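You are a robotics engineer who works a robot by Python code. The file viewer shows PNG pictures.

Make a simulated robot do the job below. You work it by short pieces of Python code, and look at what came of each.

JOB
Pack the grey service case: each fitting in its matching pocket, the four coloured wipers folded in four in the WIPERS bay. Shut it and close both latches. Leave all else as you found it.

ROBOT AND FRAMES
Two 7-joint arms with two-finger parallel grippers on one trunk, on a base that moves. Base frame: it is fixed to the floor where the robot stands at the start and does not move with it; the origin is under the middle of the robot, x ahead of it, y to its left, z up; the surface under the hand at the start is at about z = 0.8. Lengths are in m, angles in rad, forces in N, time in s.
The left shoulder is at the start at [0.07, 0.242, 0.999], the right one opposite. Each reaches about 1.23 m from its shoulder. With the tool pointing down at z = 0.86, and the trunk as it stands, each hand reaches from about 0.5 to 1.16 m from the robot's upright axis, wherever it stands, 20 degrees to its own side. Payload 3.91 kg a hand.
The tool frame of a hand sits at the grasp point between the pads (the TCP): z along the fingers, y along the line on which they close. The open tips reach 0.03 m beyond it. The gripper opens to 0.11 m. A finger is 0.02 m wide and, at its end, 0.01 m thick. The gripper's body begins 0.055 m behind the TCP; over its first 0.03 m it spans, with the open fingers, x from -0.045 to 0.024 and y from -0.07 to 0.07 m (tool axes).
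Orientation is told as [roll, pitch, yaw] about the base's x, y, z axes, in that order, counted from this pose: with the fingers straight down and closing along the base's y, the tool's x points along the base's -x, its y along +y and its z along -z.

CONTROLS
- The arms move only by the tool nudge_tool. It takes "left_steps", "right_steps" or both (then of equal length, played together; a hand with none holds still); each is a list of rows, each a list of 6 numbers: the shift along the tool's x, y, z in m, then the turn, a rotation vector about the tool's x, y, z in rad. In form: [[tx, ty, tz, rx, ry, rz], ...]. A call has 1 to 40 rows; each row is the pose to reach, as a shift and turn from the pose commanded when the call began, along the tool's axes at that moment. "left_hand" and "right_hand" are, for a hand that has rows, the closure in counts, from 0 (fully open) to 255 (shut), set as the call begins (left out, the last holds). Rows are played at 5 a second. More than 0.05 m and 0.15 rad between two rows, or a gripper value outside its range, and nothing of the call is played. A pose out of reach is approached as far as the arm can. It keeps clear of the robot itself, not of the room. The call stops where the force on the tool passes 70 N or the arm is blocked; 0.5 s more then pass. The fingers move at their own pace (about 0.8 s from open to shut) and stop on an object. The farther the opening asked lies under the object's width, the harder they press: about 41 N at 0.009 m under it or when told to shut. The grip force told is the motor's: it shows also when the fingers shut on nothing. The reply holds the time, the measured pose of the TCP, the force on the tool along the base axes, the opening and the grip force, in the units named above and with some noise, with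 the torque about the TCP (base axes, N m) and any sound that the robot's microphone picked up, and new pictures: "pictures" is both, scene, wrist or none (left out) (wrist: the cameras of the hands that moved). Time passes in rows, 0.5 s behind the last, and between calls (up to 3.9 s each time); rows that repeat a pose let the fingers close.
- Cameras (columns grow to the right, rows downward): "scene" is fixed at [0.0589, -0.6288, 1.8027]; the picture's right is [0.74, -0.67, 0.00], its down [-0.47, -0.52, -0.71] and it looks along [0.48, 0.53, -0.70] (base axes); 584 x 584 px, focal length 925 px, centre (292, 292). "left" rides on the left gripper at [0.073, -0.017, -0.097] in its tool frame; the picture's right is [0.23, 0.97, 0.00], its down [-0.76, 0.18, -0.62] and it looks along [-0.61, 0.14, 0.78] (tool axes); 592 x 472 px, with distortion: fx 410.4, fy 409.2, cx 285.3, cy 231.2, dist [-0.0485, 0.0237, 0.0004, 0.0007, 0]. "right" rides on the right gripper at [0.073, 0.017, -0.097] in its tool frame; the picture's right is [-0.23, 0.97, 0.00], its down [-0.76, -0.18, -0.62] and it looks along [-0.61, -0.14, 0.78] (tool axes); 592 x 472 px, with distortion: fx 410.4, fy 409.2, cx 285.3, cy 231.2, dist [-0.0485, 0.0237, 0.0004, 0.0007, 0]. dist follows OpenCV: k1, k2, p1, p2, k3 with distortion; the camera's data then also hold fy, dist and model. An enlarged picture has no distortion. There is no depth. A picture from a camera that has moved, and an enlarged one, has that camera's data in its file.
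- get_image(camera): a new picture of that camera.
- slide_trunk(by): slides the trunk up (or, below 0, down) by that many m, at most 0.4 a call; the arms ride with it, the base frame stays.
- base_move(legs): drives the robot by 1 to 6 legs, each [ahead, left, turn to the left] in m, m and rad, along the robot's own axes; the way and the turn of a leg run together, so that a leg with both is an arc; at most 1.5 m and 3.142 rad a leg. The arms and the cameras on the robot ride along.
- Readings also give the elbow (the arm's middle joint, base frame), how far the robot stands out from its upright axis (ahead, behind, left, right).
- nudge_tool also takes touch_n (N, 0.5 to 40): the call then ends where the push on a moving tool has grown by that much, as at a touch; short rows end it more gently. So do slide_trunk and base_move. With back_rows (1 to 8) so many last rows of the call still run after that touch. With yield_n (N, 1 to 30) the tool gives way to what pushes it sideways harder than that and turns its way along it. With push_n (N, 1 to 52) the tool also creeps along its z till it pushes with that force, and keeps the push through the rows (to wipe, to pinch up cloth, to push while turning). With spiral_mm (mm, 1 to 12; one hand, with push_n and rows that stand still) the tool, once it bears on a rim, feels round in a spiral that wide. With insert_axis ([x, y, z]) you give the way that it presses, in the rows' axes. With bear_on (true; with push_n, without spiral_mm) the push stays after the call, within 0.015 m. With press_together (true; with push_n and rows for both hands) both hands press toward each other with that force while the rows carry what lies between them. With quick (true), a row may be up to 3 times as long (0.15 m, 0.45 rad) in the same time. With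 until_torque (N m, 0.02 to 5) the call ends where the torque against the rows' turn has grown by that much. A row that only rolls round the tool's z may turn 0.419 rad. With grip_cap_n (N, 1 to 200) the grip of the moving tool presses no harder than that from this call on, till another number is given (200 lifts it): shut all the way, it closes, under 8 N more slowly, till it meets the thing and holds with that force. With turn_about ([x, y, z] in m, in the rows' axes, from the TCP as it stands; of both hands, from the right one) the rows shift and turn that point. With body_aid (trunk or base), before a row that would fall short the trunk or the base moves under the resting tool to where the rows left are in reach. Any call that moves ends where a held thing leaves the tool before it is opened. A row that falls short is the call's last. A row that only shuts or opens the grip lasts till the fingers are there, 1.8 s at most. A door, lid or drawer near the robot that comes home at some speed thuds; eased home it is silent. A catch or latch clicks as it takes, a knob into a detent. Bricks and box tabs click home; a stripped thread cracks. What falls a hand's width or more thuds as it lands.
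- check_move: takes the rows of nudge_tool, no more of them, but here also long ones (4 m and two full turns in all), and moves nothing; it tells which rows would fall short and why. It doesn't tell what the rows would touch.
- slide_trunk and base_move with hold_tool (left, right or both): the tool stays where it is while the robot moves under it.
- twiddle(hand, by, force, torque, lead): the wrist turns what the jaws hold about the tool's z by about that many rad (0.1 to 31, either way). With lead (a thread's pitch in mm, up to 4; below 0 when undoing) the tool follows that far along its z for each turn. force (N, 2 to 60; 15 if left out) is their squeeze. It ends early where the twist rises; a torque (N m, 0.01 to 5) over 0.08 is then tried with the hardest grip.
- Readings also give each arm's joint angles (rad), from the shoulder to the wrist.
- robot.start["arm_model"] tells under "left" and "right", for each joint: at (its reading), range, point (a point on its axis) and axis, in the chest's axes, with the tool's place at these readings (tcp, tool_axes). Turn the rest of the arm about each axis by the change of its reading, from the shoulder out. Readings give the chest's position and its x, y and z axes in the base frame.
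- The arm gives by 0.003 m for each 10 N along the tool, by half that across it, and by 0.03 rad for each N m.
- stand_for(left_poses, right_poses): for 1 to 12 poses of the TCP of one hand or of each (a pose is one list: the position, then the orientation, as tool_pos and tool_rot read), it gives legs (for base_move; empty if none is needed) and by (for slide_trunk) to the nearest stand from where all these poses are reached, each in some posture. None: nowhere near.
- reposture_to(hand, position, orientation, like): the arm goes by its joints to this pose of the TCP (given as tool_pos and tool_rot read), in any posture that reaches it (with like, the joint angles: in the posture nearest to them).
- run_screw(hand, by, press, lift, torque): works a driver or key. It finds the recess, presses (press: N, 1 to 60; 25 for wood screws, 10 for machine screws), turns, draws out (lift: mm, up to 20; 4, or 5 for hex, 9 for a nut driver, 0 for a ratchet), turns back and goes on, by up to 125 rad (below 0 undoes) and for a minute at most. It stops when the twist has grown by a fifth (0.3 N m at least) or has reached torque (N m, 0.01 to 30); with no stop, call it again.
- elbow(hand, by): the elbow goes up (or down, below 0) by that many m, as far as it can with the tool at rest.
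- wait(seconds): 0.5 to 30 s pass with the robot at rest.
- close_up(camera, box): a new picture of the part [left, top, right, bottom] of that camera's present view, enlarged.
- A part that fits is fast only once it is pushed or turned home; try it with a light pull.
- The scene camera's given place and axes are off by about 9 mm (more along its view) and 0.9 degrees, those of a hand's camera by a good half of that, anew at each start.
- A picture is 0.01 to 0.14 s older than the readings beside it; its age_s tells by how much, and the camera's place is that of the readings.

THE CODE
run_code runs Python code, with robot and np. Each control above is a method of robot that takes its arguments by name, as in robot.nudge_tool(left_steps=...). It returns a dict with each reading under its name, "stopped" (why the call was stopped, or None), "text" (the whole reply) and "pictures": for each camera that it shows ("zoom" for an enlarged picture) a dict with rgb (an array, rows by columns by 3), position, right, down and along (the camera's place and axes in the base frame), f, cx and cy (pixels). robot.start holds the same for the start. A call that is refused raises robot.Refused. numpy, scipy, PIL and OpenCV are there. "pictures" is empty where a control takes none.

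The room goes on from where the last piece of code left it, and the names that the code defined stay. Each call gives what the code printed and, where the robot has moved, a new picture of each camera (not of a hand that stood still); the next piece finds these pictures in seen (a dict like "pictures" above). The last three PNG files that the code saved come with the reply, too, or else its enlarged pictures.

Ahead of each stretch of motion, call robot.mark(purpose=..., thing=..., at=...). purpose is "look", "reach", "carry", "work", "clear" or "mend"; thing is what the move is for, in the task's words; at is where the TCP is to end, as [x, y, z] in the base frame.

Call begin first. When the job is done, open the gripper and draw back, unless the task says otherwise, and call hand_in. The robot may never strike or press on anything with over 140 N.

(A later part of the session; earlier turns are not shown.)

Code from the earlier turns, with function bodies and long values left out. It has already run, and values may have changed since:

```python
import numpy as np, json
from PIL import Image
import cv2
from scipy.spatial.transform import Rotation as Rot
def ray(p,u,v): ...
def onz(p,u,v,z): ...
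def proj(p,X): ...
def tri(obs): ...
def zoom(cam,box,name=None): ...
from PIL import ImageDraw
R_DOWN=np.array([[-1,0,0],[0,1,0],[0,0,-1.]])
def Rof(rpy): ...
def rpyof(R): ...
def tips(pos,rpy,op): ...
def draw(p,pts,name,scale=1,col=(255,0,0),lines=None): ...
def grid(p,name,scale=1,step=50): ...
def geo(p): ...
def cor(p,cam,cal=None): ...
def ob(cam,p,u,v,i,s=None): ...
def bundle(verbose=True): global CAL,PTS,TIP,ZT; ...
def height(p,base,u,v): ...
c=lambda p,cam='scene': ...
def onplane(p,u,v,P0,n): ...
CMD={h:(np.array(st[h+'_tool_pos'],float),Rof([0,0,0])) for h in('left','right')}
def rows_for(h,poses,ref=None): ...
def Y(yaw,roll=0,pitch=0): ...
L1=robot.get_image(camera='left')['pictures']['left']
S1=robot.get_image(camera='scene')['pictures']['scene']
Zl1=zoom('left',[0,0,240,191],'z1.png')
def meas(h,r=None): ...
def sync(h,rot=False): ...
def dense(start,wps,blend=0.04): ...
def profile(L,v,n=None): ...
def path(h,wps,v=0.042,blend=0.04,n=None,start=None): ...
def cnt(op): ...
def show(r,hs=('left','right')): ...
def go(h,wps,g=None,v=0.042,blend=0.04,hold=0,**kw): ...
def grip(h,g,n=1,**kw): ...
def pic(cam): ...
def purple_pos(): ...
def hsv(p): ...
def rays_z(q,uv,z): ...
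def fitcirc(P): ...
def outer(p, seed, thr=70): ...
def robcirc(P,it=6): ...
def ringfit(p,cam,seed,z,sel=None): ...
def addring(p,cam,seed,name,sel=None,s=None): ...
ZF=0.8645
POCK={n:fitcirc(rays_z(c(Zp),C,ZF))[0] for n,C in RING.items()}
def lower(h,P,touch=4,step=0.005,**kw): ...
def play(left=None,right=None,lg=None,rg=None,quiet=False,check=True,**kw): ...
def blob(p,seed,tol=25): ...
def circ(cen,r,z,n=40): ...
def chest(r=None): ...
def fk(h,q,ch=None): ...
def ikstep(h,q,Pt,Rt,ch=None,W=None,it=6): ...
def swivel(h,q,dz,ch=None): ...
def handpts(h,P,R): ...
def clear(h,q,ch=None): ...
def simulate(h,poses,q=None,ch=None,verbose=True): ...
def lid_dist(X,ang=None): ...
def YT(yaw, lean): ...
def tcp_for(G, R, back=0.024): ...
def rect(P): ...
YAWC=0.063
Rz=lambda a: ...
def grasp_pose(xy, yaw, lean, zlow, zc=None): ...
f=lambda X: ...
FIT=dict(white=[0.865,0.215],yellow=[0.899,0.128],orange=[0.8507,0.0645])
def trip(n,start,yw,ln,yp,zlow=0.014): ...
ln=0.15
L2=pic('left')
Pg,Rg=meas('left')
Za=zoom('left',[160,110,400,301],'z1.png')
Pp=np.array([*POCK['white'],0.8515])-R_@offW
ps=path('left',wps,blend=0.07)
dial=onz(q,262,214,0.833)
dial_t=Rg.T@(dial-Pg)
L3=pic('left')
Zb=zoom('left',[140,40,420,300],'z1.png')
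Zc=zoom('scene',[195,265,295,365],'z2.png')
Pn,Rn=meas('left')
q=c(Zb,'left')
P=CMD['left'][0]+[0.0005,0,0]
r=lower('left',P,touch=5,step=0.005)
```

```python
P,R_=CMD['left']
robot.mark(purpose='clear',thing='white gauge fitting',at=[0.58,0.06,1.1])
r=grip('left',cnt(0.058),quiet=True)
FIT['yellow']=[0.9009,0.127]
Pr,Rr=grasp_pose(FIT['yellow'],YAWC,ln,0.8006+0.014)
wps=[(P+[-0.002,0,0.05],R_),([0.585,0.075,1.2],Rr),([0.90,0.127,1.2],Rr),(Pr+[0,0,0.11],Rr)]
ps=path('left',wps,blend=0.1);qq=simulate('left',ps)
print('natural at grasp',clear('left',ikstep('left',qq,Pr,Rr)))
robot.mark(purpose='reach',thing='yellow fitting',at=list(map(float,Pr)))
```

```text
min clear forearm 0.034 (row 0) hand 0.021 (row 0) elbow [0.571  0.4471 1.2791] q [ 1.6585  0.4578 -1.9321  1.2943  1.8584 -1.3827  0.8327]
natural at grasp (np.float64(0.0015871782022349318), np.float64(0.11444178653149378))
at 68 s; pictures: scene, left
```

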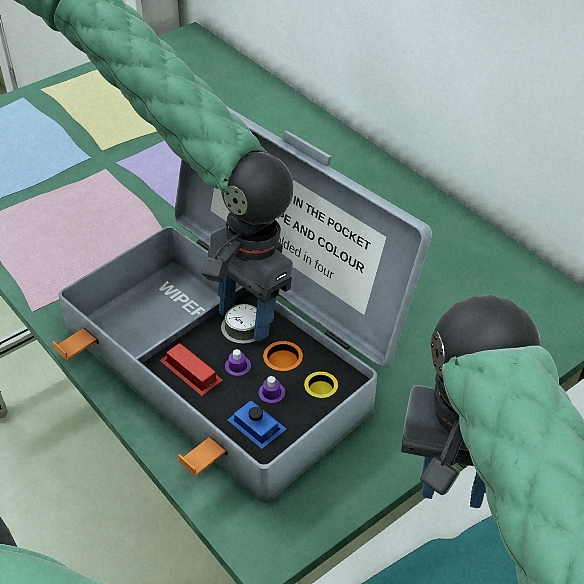

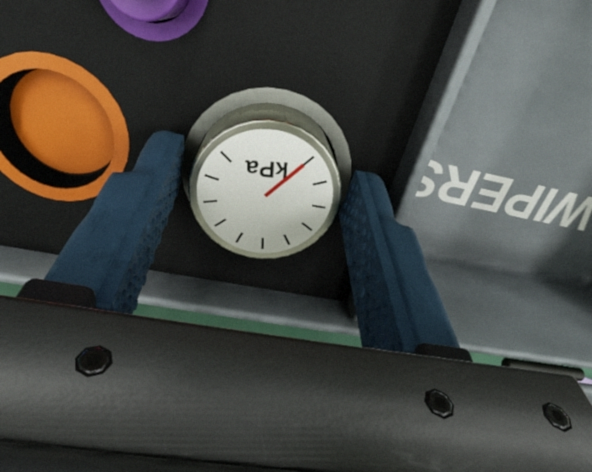

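```python
r=play(left=ps);print(clear('left',r['left_joint angles']),r['left_joint angles'])
r=robot.elbow(hand='left',by=0.11);LAST=r;show(r,['left']);print(r['left_joint angles'])
print('at grasp',clear('left',ikstep('left',r['left_joint angles'],Pr,Rr)))
L4=pic('left');Za=zoom('left',[220,50,340,146],'z1.png')
```

```text
t=73.1 stopped=None
 left: pos [0.9041, 0.1287, 0.9562] rot [0.0, 0.148, 0.063] F [-0.3, -0.2, -0.5] M [0.03, -0.03, 0.0] op 0.0581 grip 0.1 elbow [0.565, 0.46, 1.283] cmd-err [-0.0005  0.0015  0.0004]
  > left joints allow a turn about the tool's z of: [3.84, -2.269]
(np.float64(0.08196353318561743), np.float64(0.07861098656688563)) [1.67, 0.476, -1.923, 1.333, 1.843, -1.384, 0.855]
t=74.5 stopped=None
 left: pos [0.9044, 0.1277, 0.9566] rot [0.0, 0.147, 0.063] F [0.0, -0.1, -0.3] M [0.02, 0.0, 0.01] op 0.0581 grip 0.0 elbow [0.569, 0.393, 1.396] cmd-err [-0.0002  0.0005  0.0008]
[1.913, 0.328, -2.386, 1.333, 2.239, -1.122, 0.717]
at grasp (np.float64(0.04271533435675946), np.float64(0.11444043940055537))
at 75 s; pictures: scene, left, z1.png
```

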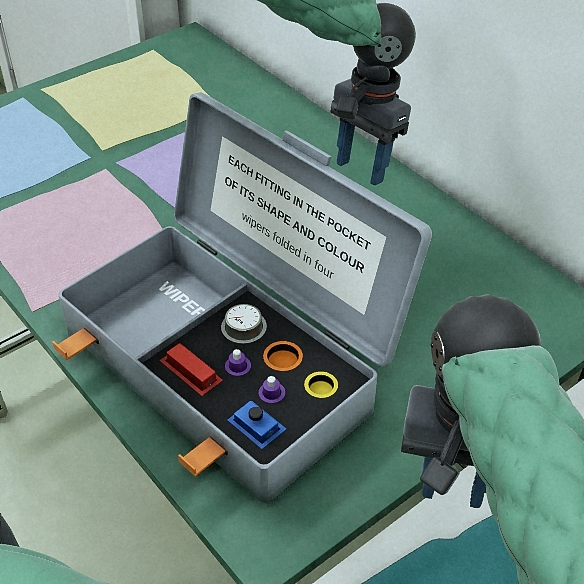

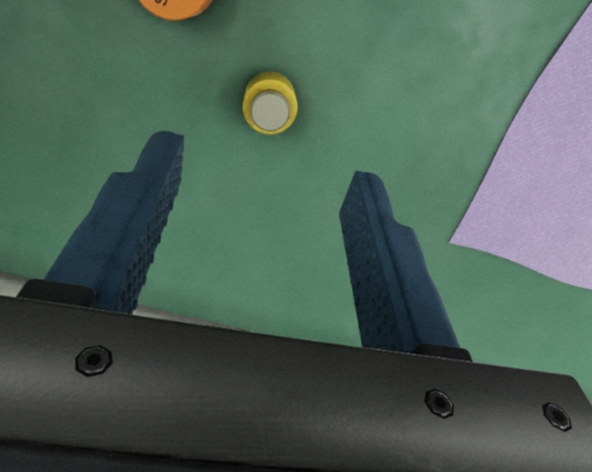

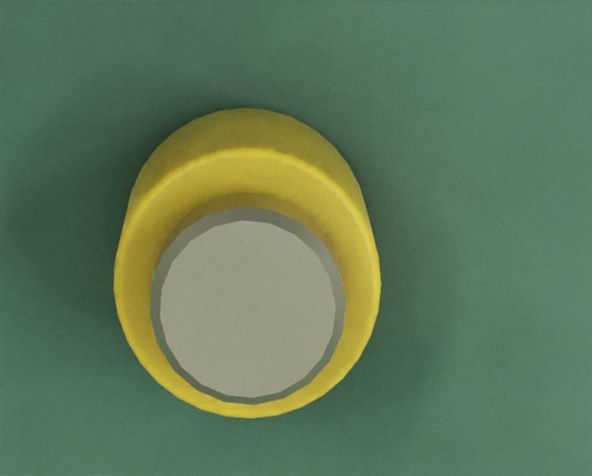

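```python
q=c(Za,'left');print(tri([(q,248,309),(c(L2,'left'),57,170),(c(Zl1,'left'),309,300)]))
rim=[(114,283),(381,283),(248,418),(248,147),(153,378),(342,378),(153,187),(342,187)]
for z in(0.822,0.825,0.828): print(z,fitcirc(rays_z(q,rim,z)))
print('bottom',onz(q,248,107,0.8006))
```

```text
(array([0.8993, 0.1284, 0.837 ]), [0.0005380436449571236, 0.0003681448313811743, 0.000312837306658766])
0.822 (array([0.9009, 0.129 ]), np.float64(0.015858293114200565), np.float64(6.307147673864209e-05))
0.825 (array([0.9002, 0.1288]), np.float64(0.015661028726460167), np.float64(6.228691839105235e-05))
0.828 (array([0.8995, 0.1286]), np.float64(0.015463764338763116), np.float64(6.150236004342585e-05))
bottom [0.8847 0.1246 0.8006]
at 75 s; pictures: none, as the robot has not moved
```

```python
sync('left',rot=True);FIT['yellow']=[0.8997,0.1286]
Pr,Rr=grasp_pose(FIT['yellow'],YAWC,ln,0.8006+0.0145)
r=go('left',[(Pr,Rr)],v=0.035);print(clear('left',r['left_joint angles']))
r=grip('left',255)
Pg,Rg=meas('left');Za=zoom('left',[190,100,350,260],'z1.png')
sync('left',rot=True);R_=CMD['left'][1]
offY=Rg.T@(np.array([*FIT['yellow'],0.8006])-Pg);offY[1]=0
Pp=np.array([*POCK['yellow'],0.8515])-R_@offY
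wps=[([0.905,0.12,1.215],R_),([0.59,-0.08,1.215],R_),(Pp+[-0.005,0,0.08],R_),(Pp+[0,0,0.024],R_)]
ps=path('left',wps,blend=0.1);simulate('left',ps);print(Pp,len(ps),lid_dist([p+R@offY for p,R in ps]).min())
assert 0.025<r['left_opening']<0.035
```

```text
t=76.2 stopped=None
 left: pos [0.9037, 0.1293, 0.8459] rot [0.0, 0.147, 0.063] F [0.3, -0.3, -0.4] M [0.05, 0.05, 0.01] op 0.0581 grip 0.0 elbow [0.582, 0.419, 1.274] cmd-err [ 0.0003  0.0005 -0.0004]
  > left joints allow a turn about the tool's z of: [3.84, -2.269]
(np.float64(0.026698502318467834), np.float64(0.10514855061412665))
t=77.3 stopped=None
 left: pos [0.9034, 0.1291, 0.8465] rot [0.0, 0.15, 0.063] F [0.1, -0.6, 1.2] M [0.01, -0.02, 0.0] op 0.0287 grip 40.9 elbow [0.582, 0.419, 1.274] cmd-err [-0.      0.0003  0.0002]
  > left_mean force: [0.15, -0.48, 0.63]
  > right_mean force: [0.25, 0.44, 0.32]
  > left joints allow a turn about the tool's z of: [3.84, -2.269]
min clear forearm 0.029 (row 0) hand 0.025 (row 25) elbow [0.5904 0.313  1.3911] q [ 1.8792  0.1933 -2.1901  1.8783  1.9141 -0.9624  1.4959]
[ 0.6122 -0.0995  0.8974] 26 0.058859351660285705
at 77 s; pictures: scene, left, z1.png
```

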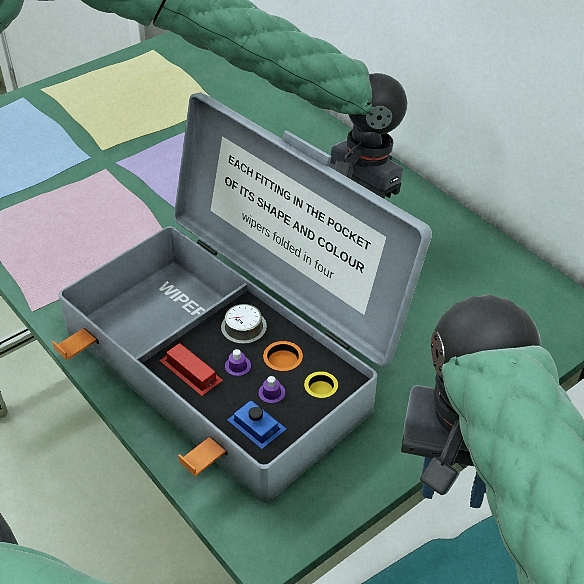

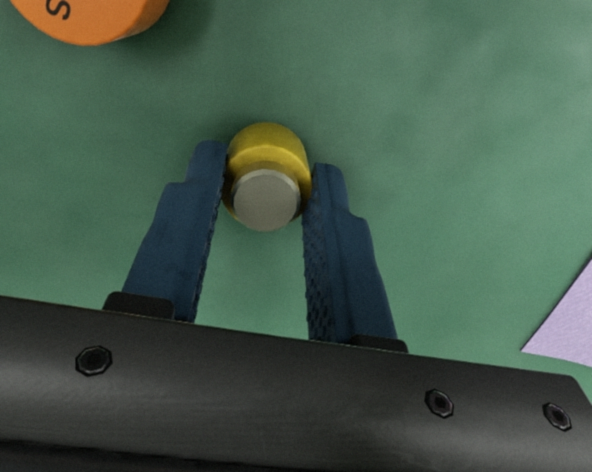

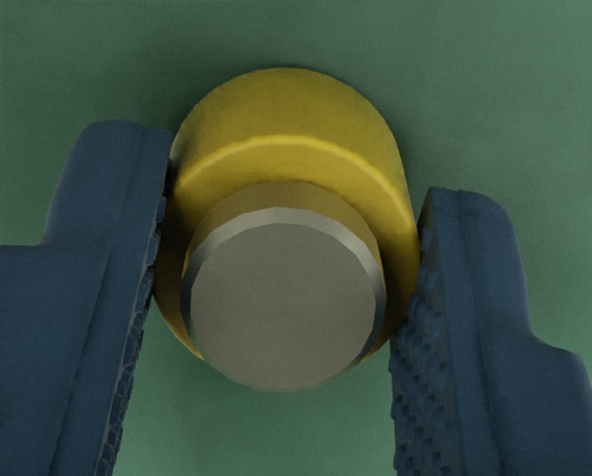

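```python
q=c(Za,'left');cap=onz(q,283,306,0.837);print(cap,onz(q,281,68,0.8006));cap_t=Rg.T@(cap-Pg)
robot.mark(purpose='carry',thing='yellow fitting',at=list(map(float,Pp)))
r=play(left=ps);print(clear('left',r['left_joint angles']),r['left_joint angles'])
L5=pic('left');Zb=zoom('left',[170,60,390,260],'z1.png');Zc=zoom('scene',[275,325,375,425],'z2.png')
```

```text
[0.8999 0.1289 0.837 ] [0.8851 0.1244 0.8006]
t=83.0 stopped=None
 left: pos [0.6123, -0.0999, 0.9207] rot [0.002, 0.148, 0.063] F [-0.5, -0.1, -0.5] M [0.02, -0.05, 0.0] op 0.0287 grip 40.7 elbow [0.585, 0.316, 1.398] cmd-err [ 0.0001 -0.0004 -0.0007]
  > left joints allow a turn about the tool's z of: [4.538, -1.92]
(np.float64(0.04672847742253816), np.float64(0.03272038380735344)) [1.899, 0.192, -2.194, 1.897, 1.915, -0.955, 1.51]
at 83 s; pictures: scene, left, z1.png, z2.png
```

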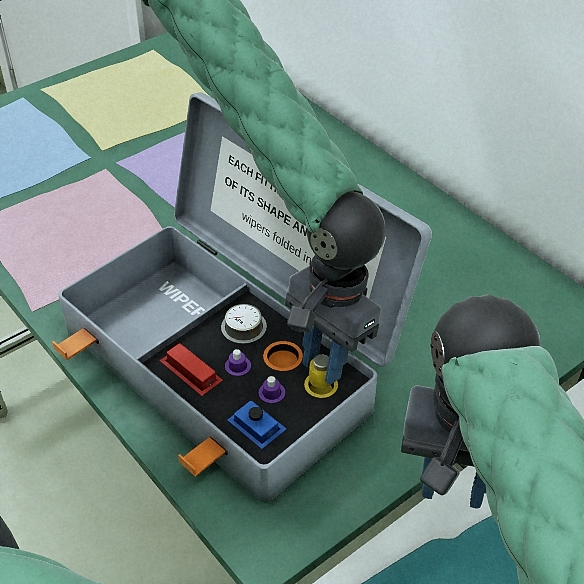

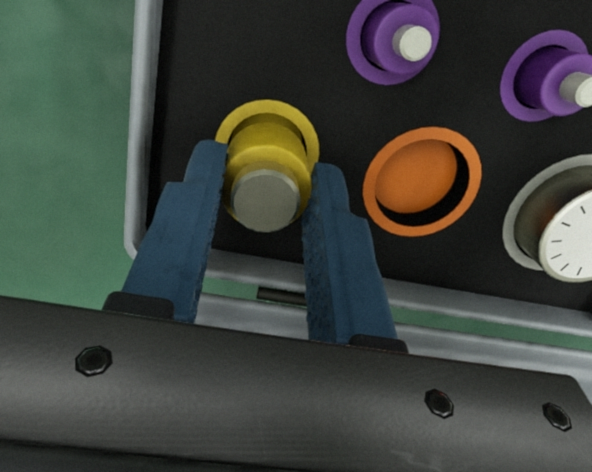

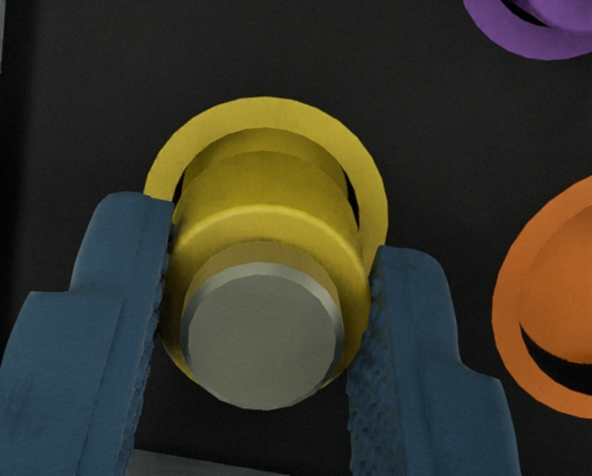

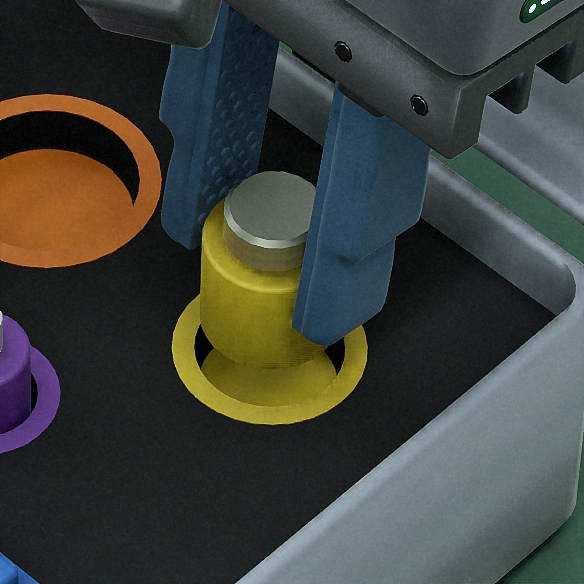

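```python
Pn,Rn=meas('left');q=c(Zb,'left')
pc=fitcirc(rays_z(q,[(144,192),(165,145),(210,108),(265,97),(320,109),(365,150),(388,210)],ZF));print(pc,POCK['yellow'])
cp=tri([(q,262,340),(c(Zc),272,206)]);print(cp,Pn+Rn@cap_t)
d=pc[0]-(Pn+Rn@cap_t)[:2];print(d)
assert np.linalg.norm(d)<0.002
sync('left');P=CMD['left'][0]+[*d,0];P[2]=0.893
r=lower('left',P,touch=5,step=0.005)
```

```text
(array([ 0.6088, -0.0999]), np.float64(0.02157303221398445), np.float64(0.00011435380837568942)) [ 0.6085 -0.0997]
(array([ 0.6073, -0.1005,  0.9139]), [0.00020846511475265027, 0.00020846511475277425]) [ 0.6088 -0.1001  0.9112]
[0.     0.0001]
t=84.9 stopped=stopped in row 6 (left hand): the force on the tool changed by as much as was asked; the commanded pose now lies on the row's line, as far along as the tool got
 left: pos [0.6124, -0.1, 0.8975] rot [0.004, 0.15, 0.063] F [-0.3, 0.1, 0.6] M [0.08, 0.01, 0.0] op 0.0287 grip 41.3 elbow [0.59, 0.312, 1.381] cmd-err [0. 0. 0.]
  > left joints allow a turn about the tool's z of: [4.538, -1.745]
  > stopped in row 6 (left hand): the force on the tool changed by as much as was asked; the commanded pose now lies on the row's line, as far along as the tool got
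at 85 s; pictures: scene, left
```

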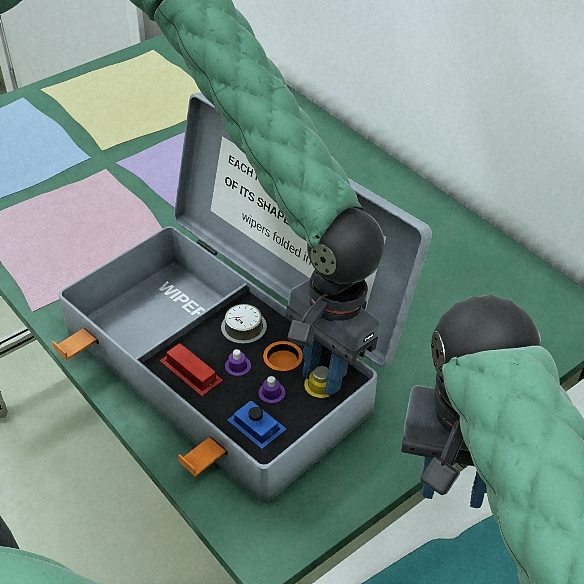

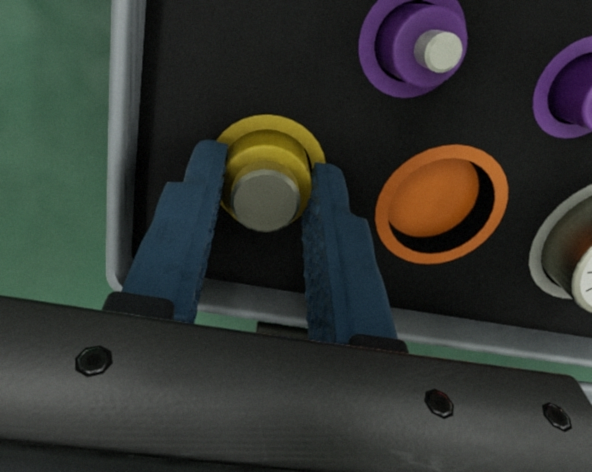

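```python
P,R_=CMD['left']
for ln in(0.3,0.4,0.5):
    Pr,Rr=grasp_pose(FIT['orange'],0.0,ln,0.8006+0.014)
    wps=[(P+[-0.002,0,0.05],R_),([0.59,-0.04,1.2],R_),([0.87,0.064,1.2],Rr),(Pr+[0.005,0,0.1],Rr),(Pr+[0,0,0.045],Rr)]
    ps=path('left',wps,blend=0.1);qq=simulate('left',ps);qq=simulate('left',[(Pr,Rr)],qq)
    print(robot.check_move(left_steps=rows_for('left',ps))['text'])
    Pp,Rp=grasp_pose(POCK['orange'],-1.45,ln,0.8515+0.014)
    w2=[(Pr+[0.005,0,0.1],Rr),([0.87,0.06,1.215],YT(-0.4,ln)),([0.585,-0.03,1.215],YT(-1.3,ln)),(Pp+[-0.005,0,0.08],Rp),(Pp,Rp)]
    simulate('left',path('left',w2,blend=0.1,start=(Pr,Rr)),qq)
```

```text
min clear forearm 0.035 (row 0) hand 0.022 (row 0) elbow [0.5926 0.3814 1.2891] q [ 1.6886  0.3269 -2.1374  1.2851  2.089  -1.3085  0.7729]
min clear forearm 0.014 (row 0) hand 0.081 (row 0) elbow [0.5964 0.3727 1.2616] q [ 1.6364  0.3096 -2.1507  1.249   2.0711 -1.2729  0.7585]
every row is in reach
min clear forearm 0.020 (row 0) hand 0.000 (row 22) elbow [0.5976 0.3407 1.3284] q [ 1.7594  0.2511 -2.1085  1.9274  1.6333 -1.3421  0.1539]
min clear forearm 0.035 (row 0) hand 0.022 (row 0) elbow [0.5968 0.3689 1.276 ] q [ 1.6624  0.3034 -2.1249  1.2096  2.1567 -1.4054  0.7219]
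min clear forearm 0.013 (row 0) hand 0.092 (row 0) elbow [0.5998 0.3597 1.2482] q [ 1.6101  0.2854 -2.1374  1.1708  2.1398 -1.372   0.7034]
every row is in reach
min clear forearm 0.019 (row 0) hand 0.000 (row 22) elbow [0.6019 0.3189 1.3251] q [ 1.7521  0.2102 -2.1105  1.8927  1.6612 -1.4323  0.1546]
min clear forearm 0.035 (row 0) hand 0.022 (row 0) elbow [0.6007 0.3548 1.2622] q [ 1.6352  0.2769 -2.1159  1.1307  2.2175 -1.5048  0.678 ]
min clear forearm 0.009 (row 0) hand 0.105 (row 0) elbow [0.6029 0.3449 1.234 ] q [ 1.5826  0.2576 -2.1279  1.088   2.2012 -1.4742  0.6556]
every row is in reach
min clear forearm 0.016 (row 0) hand 0.000 (row 22) elbow [0.6054 0.2979 1.3197] q [ 1.7416  0.1709 -2.1136  1.8566  1.6857 -1.5225  0.1552]
at 85 s; pictures: scene
```

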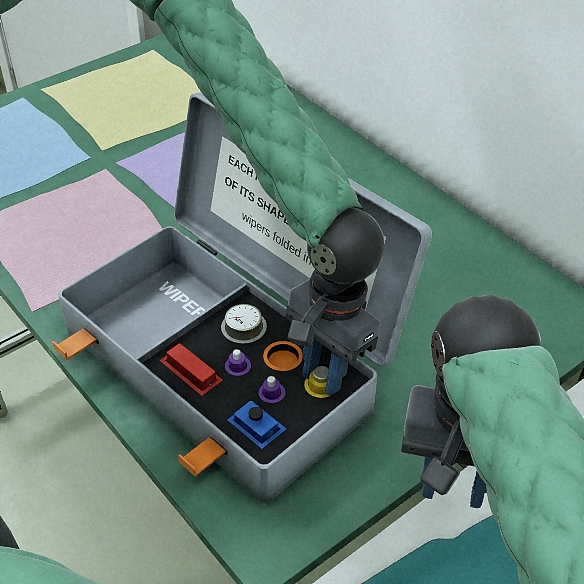

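```python
ln=0.2
Pr,Rr=grasp_pose(FIT['orange'],YAWC,ln,0.8006+0.0155)
robot.mark(purpose='clear',thing='yellow fitting',at=[0.59,-0.08,1.05])
r=grip('left',cnt(0.052),quiet=True)
wps=[(P+[-0.002,0,0.05],R_),([0.59,-0.04,1.2],R_),([0.875,0.064,1.2],Rr),(Pr+[0.008,0,0.14],Rr),(Pr+[0,0,0.045],Rr)]
ps=path('left',wps,blend=0.1);qq=simulate('left',ps);simulate('left',[(Pr,Rr)],qq)
robot.mark(purpose='reach',thing='orange fitting',at=list(map(float,Pr)))
r=play(left=ps,lg=cnt(0.06));print(clear('left',r['left_joint angles']),r['left_joint angles'])
print('at grasp',clear('left',ikstep('left',r['left_joint angles'],Pr,Rr)))
L6=pic('left');Za=zoom('left',[190,60,370,220],'z1.png');Zc=zoom('scene',[200,40,400,240],'z2.png')
```

```text
min clear forearm 0.035 (row 0) hand 0.022 (row 0) elbow [0.5877 0.3934 1.304 ] q [ 1.7193  0.3496 -2.1596  1.3602  2.0266 -1.203   0.8878]
min clear forearm 0.013 (row 0) hand 0.069 (row 0) elbow [0.5924 0.385  1.2767] q [ 1.667   0.3327 -2.1739  1.3264  2.0072 -1.1653  0.8777]
t=90.7 stopped=None
 left: pos [0.8551, 0.0652, 0.8926] rot [0.0, 0.197, 0.065] F [0.0, 0.0, -0.7] M [0.0, 0.03, 0.02] op 0.0596 grip 0.0 elbow [0.583, 0.404, 1.311] cmd-err [-0.0005  0.0004  0.0001]
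  > left joints allow a turn about the tool's z of: [3.84, -2.269]
(np.float64(0.04410246733267262), np.float64(0.04802368393973402)) [1.737, 0.36, -2.161, 1.395, 2.016, -1.196, 0.913]
at grasp (np.float64(0.013036245886240562), np.float64(0.06922769878543614))
at 91 s; pictures: scene, left, z1.png, z2.png
```

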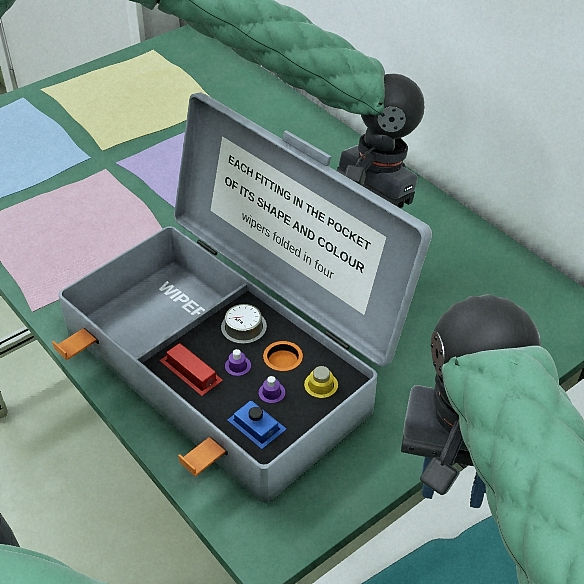

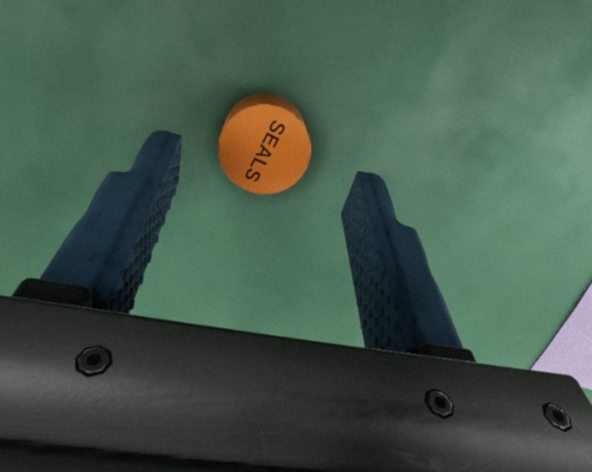

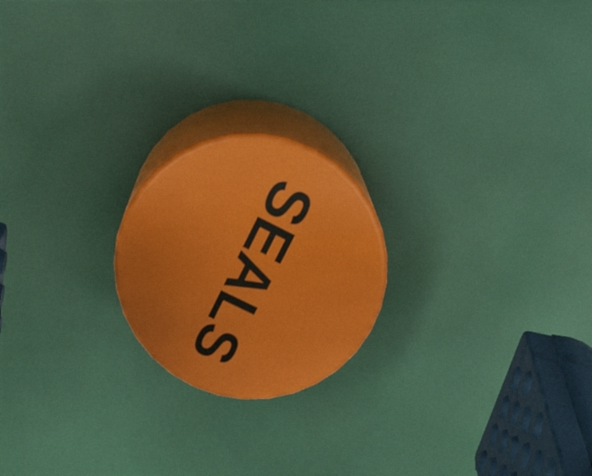

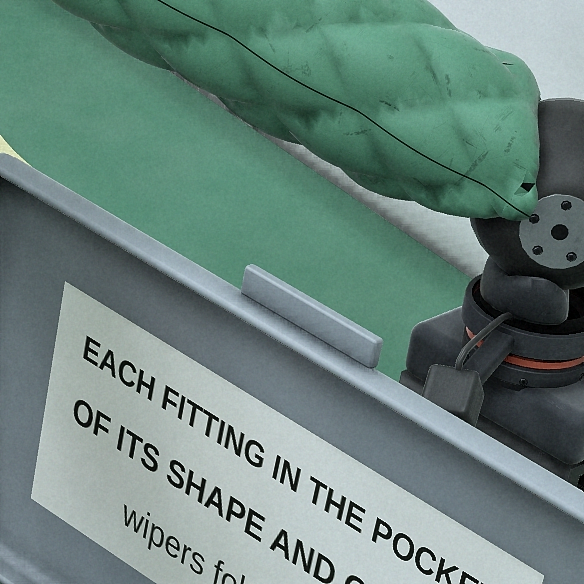

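```python
q=c(Za,'left');rim=[(115,263),(387,270),(252,400),(252,132),(155,361),(347,363),(156,173),(348,175)]
for z in(0.828,0.830,0.832): print(z,fitcirc(rays_z(q,rim,z)))
print(onz(q,252,100,0.8006))
oc=fitcirc(rays_z(q,rim,0.8303))[0]
sync('left',rot=True);Pr,Rr=grasp_pose(oc,YAWC,ln,0.8006+0.0155)
r=go('left',[(Pr,Rr)],v=0.025);print(clear('left',r['left_joint angles']))
r=grip('left',255)
Pg,Rg=meas('left');Za=zoom('left',[180,90,360,270],'z1.png')
```

```text
0.828 (array([0.8511, 0.0647]), np.float64(0.020134187534140736), np.float64(0.00012946483851599628))
0.83 (array([0.8505, 0.0646]), np.float64(0.01990300403773395), np.float64(0.00012797830552428816))
0.832 (array([0.8499, 0.0644]), np.float64(0.01967182054132162), np.float64(0.00012649177253261704))
[0.8314 0.0594 0.8006]
t=91.7 stopped=None
 left: pos [0.8555, 0.0648, 0.8469] rot [0.0, 0.201, 0.065] F [0.1, -0.2, -0.5] M [0.03, 0.02, 0.01] op 0.0596 grip 0.0 elbow [0.589, 0.395, 1.283] cmd-err [ 0.0002 -0.0001 -0.0006]
  > left joints allow a turn about the tool's z of: [3.84, -2.269]
(np.float64(0.016391231835274328), np.float64(0.06105256755811465))
t=92.8 stopped=None
 left: pos [0.8555, 0.0652, 0.8474] rot [0.002, 0.204, 0.065] F [0.3, -0.8, 0.6] M [0.03, 0.01, 0.0] op 0.0379 grip 41.1 elbow [0.589, 0.395, 1.283] cmd-err [ 0.0002  0.0003 -0.0001]
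  > left_mean force: [0.02, -0.32, 0.25]
  > right_mean force: [0.32, 0.61, 0.33]
  > left joints allow a turn about the tool's z of: [3.84, -2.269]
at 93 s; pictures: scene, left, z1.png
```

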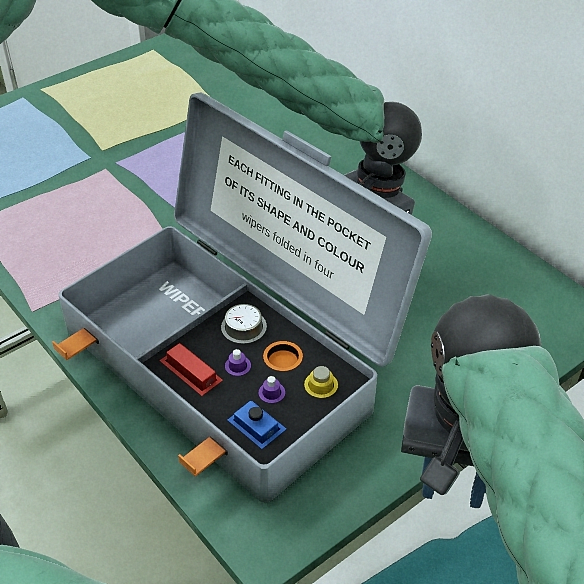

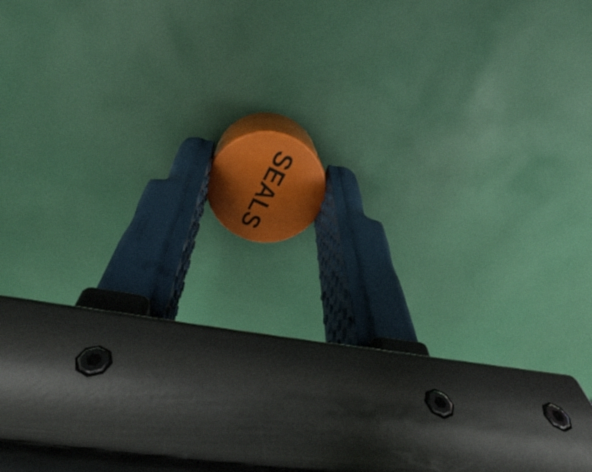

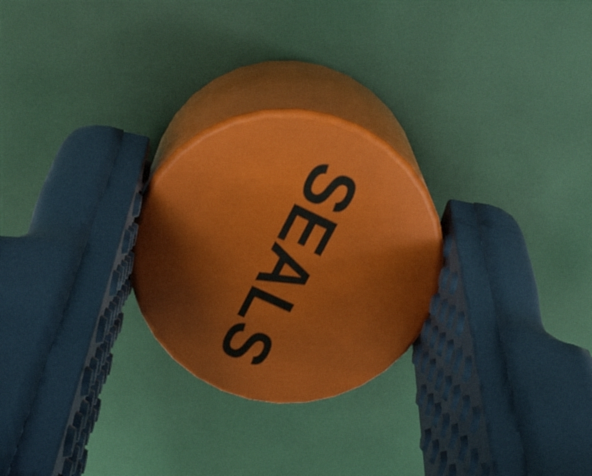

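```python
q=c(Za,'left');oc=fitcirc(rays_z(q,[(132,262),(443,250),(288,403),(288,108),(178,362),(398,362),(181,150),(395,152)],0.8303));print(oc)
offO=Rg.T@(np.array([*oc[0],0.8006])-Pg);print(offO)
sync('left',rot=True);R_=CMD['left'][1]
Pp=np.array([*POCK['orange'],0.8515])-R_@offO
wps=[(Pg+[0.006,0,0.09],R_),([0.875,0.06,1.215],R_),([0.58,-0.02,1.215],R_),(Pp+[-0.006,0,0.09],R_),(Pp+[0,0,0.024],R_)]
ps=path('left',wps,blend=0.1);simulate('left',ps);print(Pp,len(ps),lid_dist([p+R@offO for p,R in ps]).min())
robot.mark(purpose='carry',thing='orange fitting',at=list(map(float,Pp)))
r=play(left=ps);print(clear('left',r['left_joint angles']))
L7=pic('left');Zb=zoom('left',[160,50,390,270],'z1.png');Zc=zoom('scene',[235,300,335,400],'z2.png')
```

```text
(array([0.8505, 0.0653]), np.float64(0.01975873934531369), np.float64(0.00013717963358625168))
[-0.0046  0.0003  0.0468]
min clear forearm 0.020 (row 0) hand 0.020 (row 23) elbow [0.5761 0.3826 1.3859] q [ 1.8833  0.3247 -2.2085  1.9431  1.9289 -0.9928  1.4154]
[ 0.6094 -0.03    0.8983] 24 0.05860791290162671
t=98.0 stopped=None
 left: pos [0.6095, -0.0294, 0.9218] rot [0.004, 0.204, 0.065] F [0.2, -0.2, -0.7] M [0.04, 0.03, 0.01] op 0.0379 grip 40.7 elbow [0.571, 0.388, 1.391] cmd-err [ 0.0001  0.0006 -0.0005]
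  > left joints allow a turn about the tool's z of: [4.363, -1.92]
(np.float64(0.035441368747670426), np.float64(0.027925957170397607))
at 98 s; pictures: scene, left, z1.png, z2.png
```

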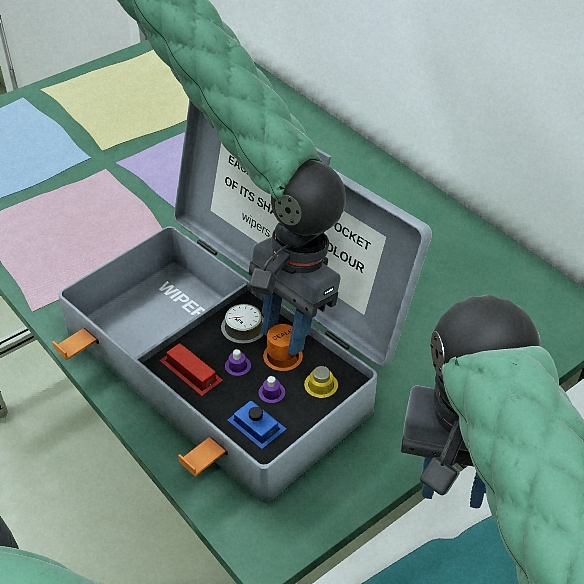

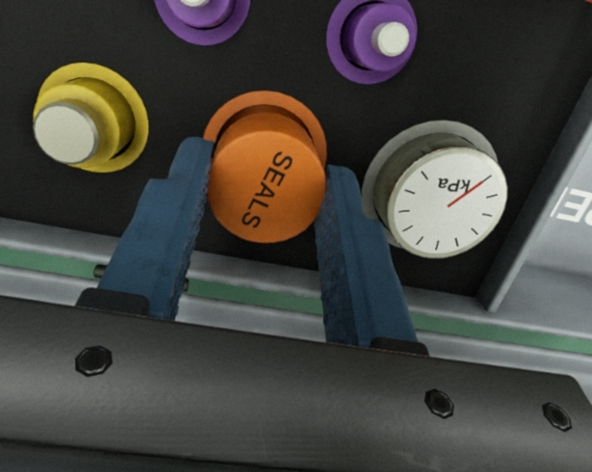

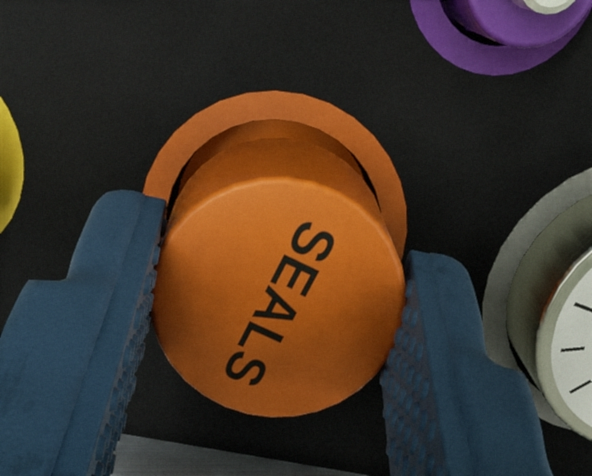

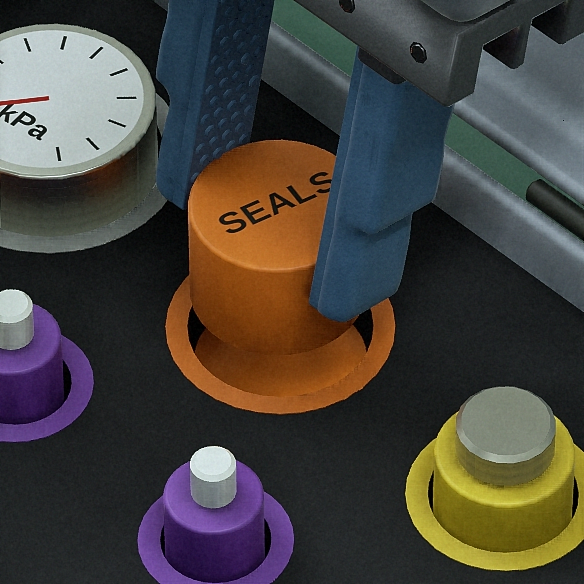

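```python
Pn,Rn=meas('left');q=c(Zb,'left')
pc=fitcirc(rays_z(q,[(143,190),(168,138),(215,102),(273,90),(330,103),(380,147),(407,220)],ZF));print(pc,POCK['orange'])
d=pc[0]-(Pn+Rn@offO)[:2];print(d)
assert np.linalg.norm(d)<0.002
sync('left');P=CMD['left'][0]+[*d,0];P[2]=0.894
r=lower('left',P,touch=5,step=0.005)
Z1=zoom('scene',[0,280,200,584],'z1.png');Z2=zoom('scene',[0,0,130,130],'z2.png')
```

```text
(array([ 0.6046, -0.03  ]), np.float64(0.026090104105711703), np.float64(0.00015069325217796696)) [ 0.6043 -0.0299]
[ 0.0001 -0.0007]
t=99.9 stopped=stopped in row 6 (left hand): the force on the tool changed by as much as was asked; the commanded pose now lies on the row's line, as far along as the tool got
 left: pos [0.6098, -0.03, 0.8984] rot [0.003, 0.206, 0.065] F [-1.0, 0.4, 1.1] M [0.08, 0.0, 0.0] op 0.0379 grip 41.0 elbow [0.577, 0.383, 1.374] cmd-err [0. 0. 0.]
  > left joints allow a turn about the tool's z of: [4.363, -1.745]
  > stopped in row 6 (left hand): the force on the tool changed by as much as was asked; the commanded pose now lies on the row's line, as far along as the tool got
at 100 s; pictures: scene, left, z1.png, z2.png
```

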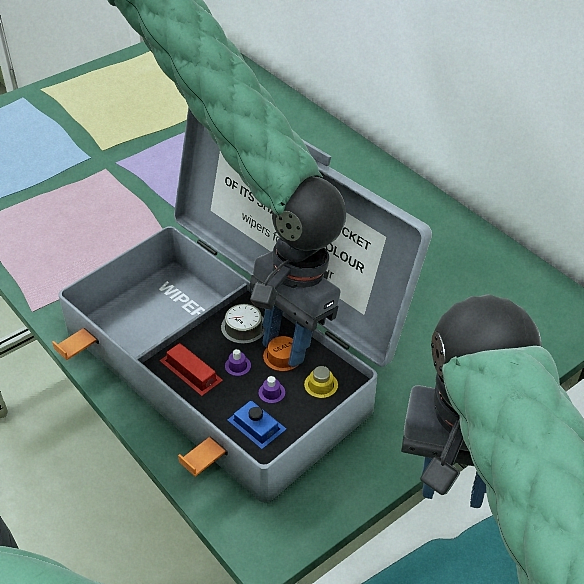

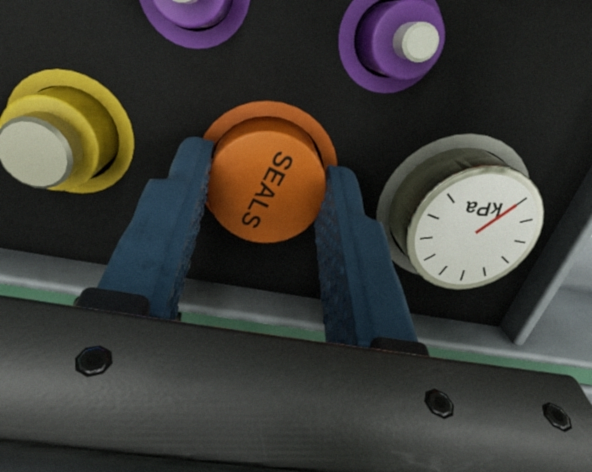

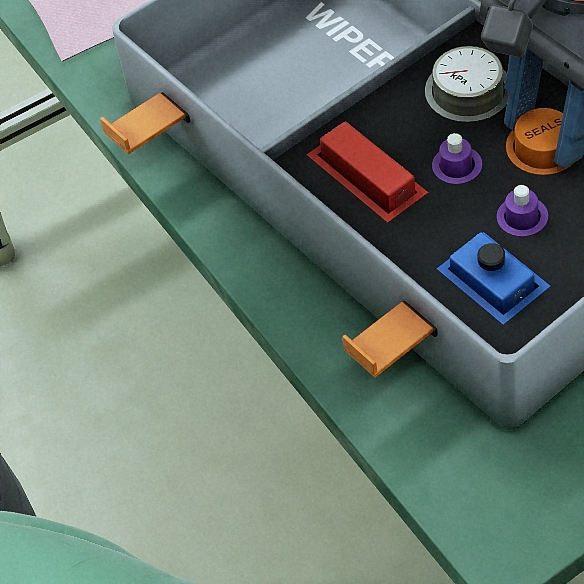

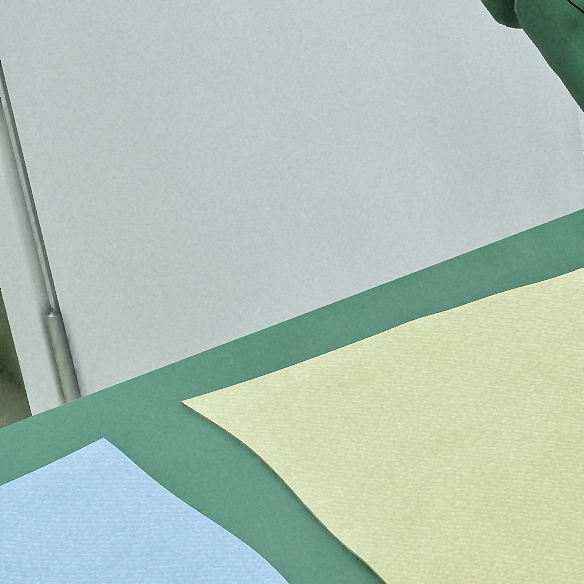

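```python
def topdown(views,x0=0.36,x1=1.04,y0=0.05,y1=0.92,res=0.001,z=0.802,name=None,pts=None,lines=None):
    xs=np.arange(x1,x0,-res);ys=np.arange(y1,y0,-res);X,Yy=np.meshgrid(xs,ys,indexing='ij')
    G=np.c_[X.ravel(),Yy.ravel(),np.full(X.size,z)];out=np.zeros((X.size,3),np.uint8);done=np.zeros(X.size,bool)
    for p,cam in views:
        q=cor(p,cam);uv=proj(q,G);H,W=p['rgb'].shape[:2]
        D=G-q['position'];dep=D@q['along']
        ok=(uv[:,0]>=0)&(uv[:,0]<W-1)&(uv[:,1]>=0)&(uv[:,1]<H-1)&(dep>0.3*np.linalg.norm(D,axis=1))&~done
        im=cv2.remap(p['rgb'],uv[:,0].reshape(X.shape).astype(np.float32),uv[:,1].reshape(X.shape).astype(np.float32),cv2.INTER_LINEAR).reshape(-1,3)
        out[ok]=im[ok];done|=ok
    im=Image.fromarray(out.reshape(*X.shape,3));d=ImageDraw.Draw(im)
    px=lambda x,y:((y1-y)/res,(x1-x)/res)
    for x in np.arange(np.ceil(x0*20)/20,x1,0.05):
        for y in np.arange(np.ceil(y0*20)/20,y1,0.05):
            u,v=px(x,y);d.line([u-3,v,u+3,v],fill=(0,0,0));d.line([u,v-3,u,v+3],fill=(0,0,0))
        d.text((2,px(x,0)[1]-5),'%.2f'%x,fill=(255,255,0))
    for y in np.arange(np.ceil(y0*20)/20,y1,0.05): d.text((px(0,y)[0]-10,2),'%.2f'%y,fill=(255,255,0))
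    for p in (pts if pts is not None else []):
        u,v=px(p[0],p[1]);d.ellipse([u-3,v-3,u+3,v+3],outline=(255,0,0))
    for l in (lines or []): d.line([px(p[0],p[1]) for p in l],fill=(255,0,0))
    if name: im.save(name)
    return out.reshape(*X.shape,3),xs,ys
_=topdown([(S1,'scene')],name='z1.png');_=topdown([(L1,'left')],name='z2.png')
def RR(yaw,roll=0,lean=0): # roll>0: wrist leans to the hand's left (+y at yaw 0); lean>0: wrist leans ahead
    return Rz(yaw)@Rot.from_euler('x',-roll).as_matrix()@Rot.from_euler('y',lean).as_matrix()@R_DOWN
def at_tip(T,R): return (np.array(T,float)-R[:,2]*0.03,R)
WIP=dict(pink=([0.56,0.43],-0.1,'left'),blue=([0.575,0.717],-0.035,'right'),yellow=([0.858,0.702],-0.095,'right'),purple=([0.843,0.418],-0.02,'right'))
for bx_,by_ in((0,0.6),(0.05,0.62)):
  ch=(chest()[0]+[bx_,by_,0],chest()[1]);print('base',bx_,by_)
  for n,(C,yw,near) in WIP.items():
    a=np.array([np.cos(yw),np.sin(yw),0]);b=np.array([-np.sin(yw),np.cos(yw),0]);C3=np.array([*C,0.802])
    for h in('left','right'):
        T=C3+a*(-0.097 if h==near else 0.097);q=np.array(robot.start[h+'_joint angles']);P0,R0_,_,_=fk(h,q,ch)
        for P_,R__ in path(h,[at_tip(T+[0,0,.1],RR(yw))],start=(P0,R0_)): q=ikstep(h,q,P_,R__,ch)
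        s=''
        for P_,R__ in(at_tip(T,RR(yw)),at_tip(T-0.04*b+[0,0,.15],RR(yw)),at_tip(T+0.13*b+[0,0,.01],RR(yw,0.5))):
            for k in range(3): q=ikstep(h,q,P_,R__,ch)
            s+=' | j4 %.2f c %.3f %.3f e %.3f'%(q[3],*clear(h,q,ch),np.linalg.norm(fk(h,q,ch)[0]-P_))
        print('  ',n,h,s)
```

```text
base 0 0.6
   pink left  | j4 2.05 c 0.224 0.173 e 0.000 | j4 2.08 c 0.239 0.192 e 0.000 | j4 2.27 c 0.395 0.290 e 0.000
   pink right  | j4 1.99 c 0.045 0.074 e 0.000 | j4 2.09 c 0.083 0.032 e 0.000 | j4 1.76 c 0.072 0.217 e 0.000
   blue left  | j4 1.93 c 0.393 0.370 e 0.000 | j4 2.00 c 0.361 0.326 e 0.000 | j4 1.91 c 0.627 0.510 e 0.000
   blue right  | j4 2.08 c 0.084 0.398 e 0.000 | j4 2.23 c 0.161 0.373 e 0.000 | j4 1.63 c 0.234 0.541 e 0.000
   yellow left  | j4 1.11 c 0.433 0.418 e 0.000 | j4 1.20 c 0.400 0.366 e 0.000 | j4 1.03 c 0.656 0.563 e 0.000
   yellow right  | j4 1.51 c 0.066 0.373 e 0.000 | j4 1.65 c 0.121 0.328 e 0.000 | j4 0.96 c 0.243 0.516 e 0.000
   purple left  | j4 0.77 c 0.208 0.177 e 0.000 | j4 0.81 c 0.197 0.130 e 0.000 | j4 1.10 c 0.395 0.332 e 0.000
   purple right  | j4 1.78 c -0.009 0.086 e 0.000 | j4 1.87 c 0.053 0.035 e 0.000 | j4 1.59 c 0.065 0.229 e 0.000
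base 0.05 0.62
   pink left  | j4 2.09 c 0.224 0.173 e 0.000 | j4 2.12 c 0.239 0.192 e 0.000 | j4 2.34 c 0.395 0.290 e 0.000
   pink right  | j4 2.10 c 0.039 0.074 e 0.000 | j4 2.21 c 0.081 0.032 e 0.000 | j4 1.89 c 0.048 0.217 e 0.000
   blue left  | j4 2.03 c 0.393 0.370 e 0.000 | j4 2.10 c 0.361 0.326 e 0.000 | j4 2.02 c 0.627 0.510 e 0.000
   blue right  | j4 2.19 c 0.045 0.398 e 0.000 | j4 2.34 c 0.137 0.373 e 0.000 | j4 1.74 c 0.227 0.541 e 0.000
   yellow left  | j4 1.28 c 0.433 0.418 e 0.000 | j4 1.35 c 0.400 0.366 e 0.000 | j4 1.23 c 0.656 0.563 e 0.000
   yellow right  | j4 1.66 c 0.039 0.373 e 0.000 | j4 1.80 c 0.111 0.328 e 0.000 | j4 1.17 c 0.209 0.516 e 0.000
   purple left  | j4 0.96 c 0.215 0.177 e 0.000 | j4 0.98 c 0.202 0.130 e 0.000 | j4 1.27 c 0.395 0.332 e 0.000
   purple right  | j4 1.90 c -0.017 0.086 e 0.000 | j4 1.99 c 0.052 0.035 e 0.000 | j4 1.74 c 0.045 0.229 e 0.000
at 100 s; pictures: z1.png, z2.png
```

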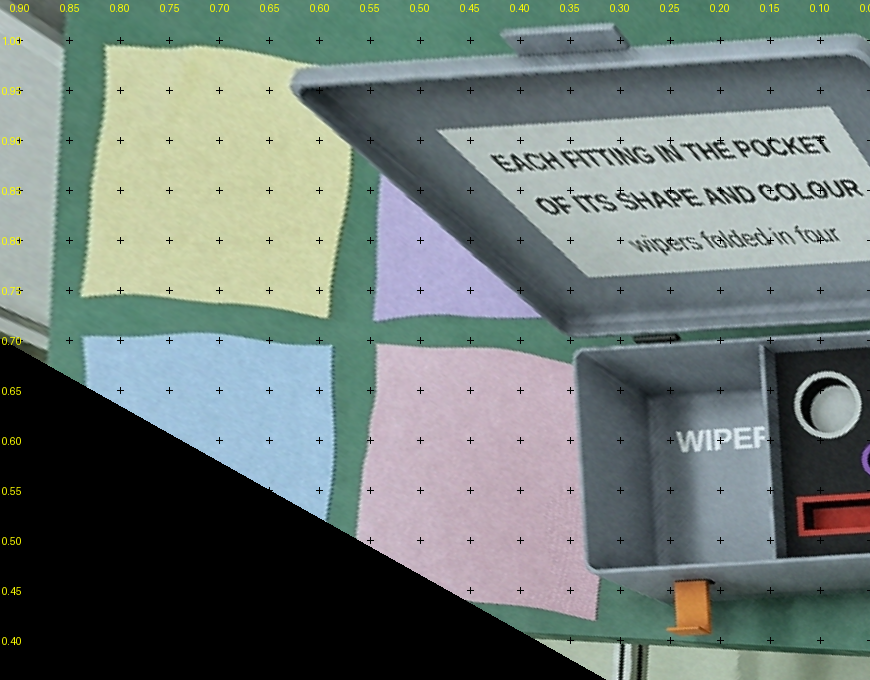

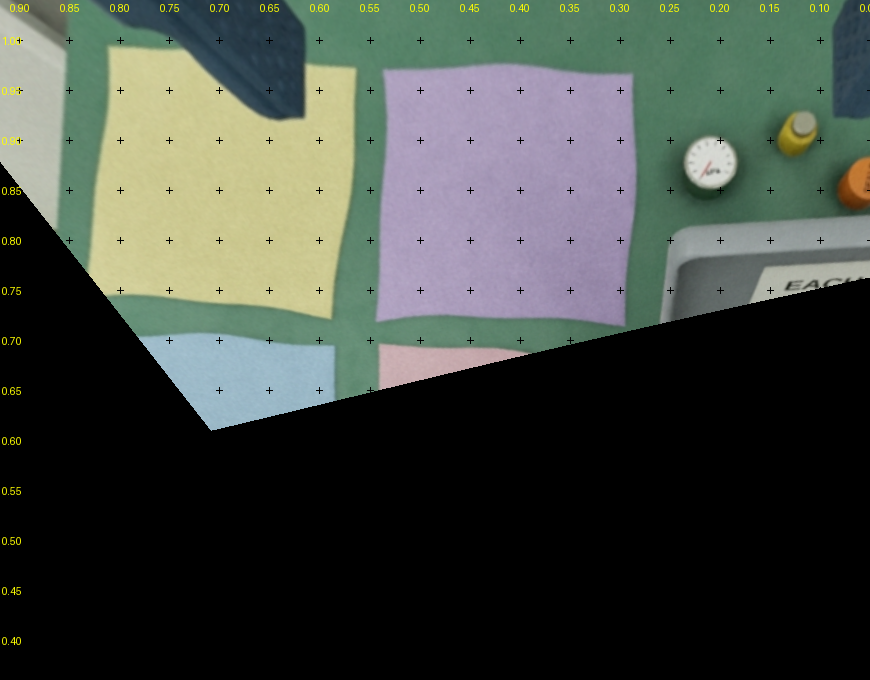

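```python
P,R_=CMD['left']
robot.mark(purpose='clear',thing='orange fitting',at=[0.465,-0.15,1.02])
r=grip('left',cnt(0.054),quiet=True)
ps=path('left',[(P+[-0.003,0,0.075],R_),([0.465,-0.15,1.02],RR(-0.1))],blend=0.05);simulate('left',ps)
r=play(left=ps)
S2=pic('scene');Zf=zoom('scene',[140,280,380,520],'z1.png');L8=pic('left')
robot.mark(purpose='reach',thing='wipers (stand in front of them)',at=[0.465,0.45,1.02])
r=robot.base_move(legs=[[0,0.6,0]]);LAST=r;print(r['text'])
```

```text
min clear forearm 0.023 (row 0) hand 0.017 (row 0) elbow [0.5523 0.251  1.4966] q [ 2.0831  0.0856 -2.0647  2.167   1.8104 -0.9416  1.7732]
t=102.9 stopped=None
 left: pos [0.4636, -0.149, 1.0197] rot [-0.005, 0.002, -0.1] F [0.2, 0.5, -0.6] M [-0.07, 0.03, 0.01] op 0.054 grip 0.2 elbow [0.549, 0.258, 1.499] cmd-err [-0.0014  0.001  -0.0003]
  > left joints allow a turn about the tool's z of: [4.712, -1.571]
t: 106.3
left_tool_pos: [0.4655, 0.4314, 1.0195]
left_tool_rot: [-0.003, 0.004, -0.112]
left_ft_force: [0.2, 0.5, -0.6]
left_moment: [-0.06, 0.04, 0.02]
left_opening: 0.054
left_gripper_force: 0.0
left_joint angles: [2.087, 0.087, -2.054, 2.182, 1.801, -0.942, 1.794]
left_elbow: [0.556, 0.839, 1.498]
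right_tool_pos: [0.5274, 0.2095, 1.0309]
right_tool_rot: [0.002, 0.0, 0.59]
right_ft_force: [0.0, 0.4, 0.4]
right_moment: [-0.07, 0.0, -0.01]
right_opening: 0.0358
right_gripper_force: 0.1
right_joint angles: [1.689, 1.365, -1.744, 2.36, 1.541, -1.513, 0.393]
right_elbow: [0.211, -0.178, 1.257]
trunk travel left (down, up): [-0.691, 0.249]
robot x, y, heading: [0.0036, 0.5894, -0.014]
stands out: [0.65, 0.27, 0.35, 0.86]
chest position: [0.013, 0.582, 1.245]
chest axes: [[0.9999, -0.0123, -0.0076], [0.0124, 0.9999, 0.0055], [0.0075, -0.0055, 1.0]]
at 106 s; pictures: scene, right, left, z1.png
```

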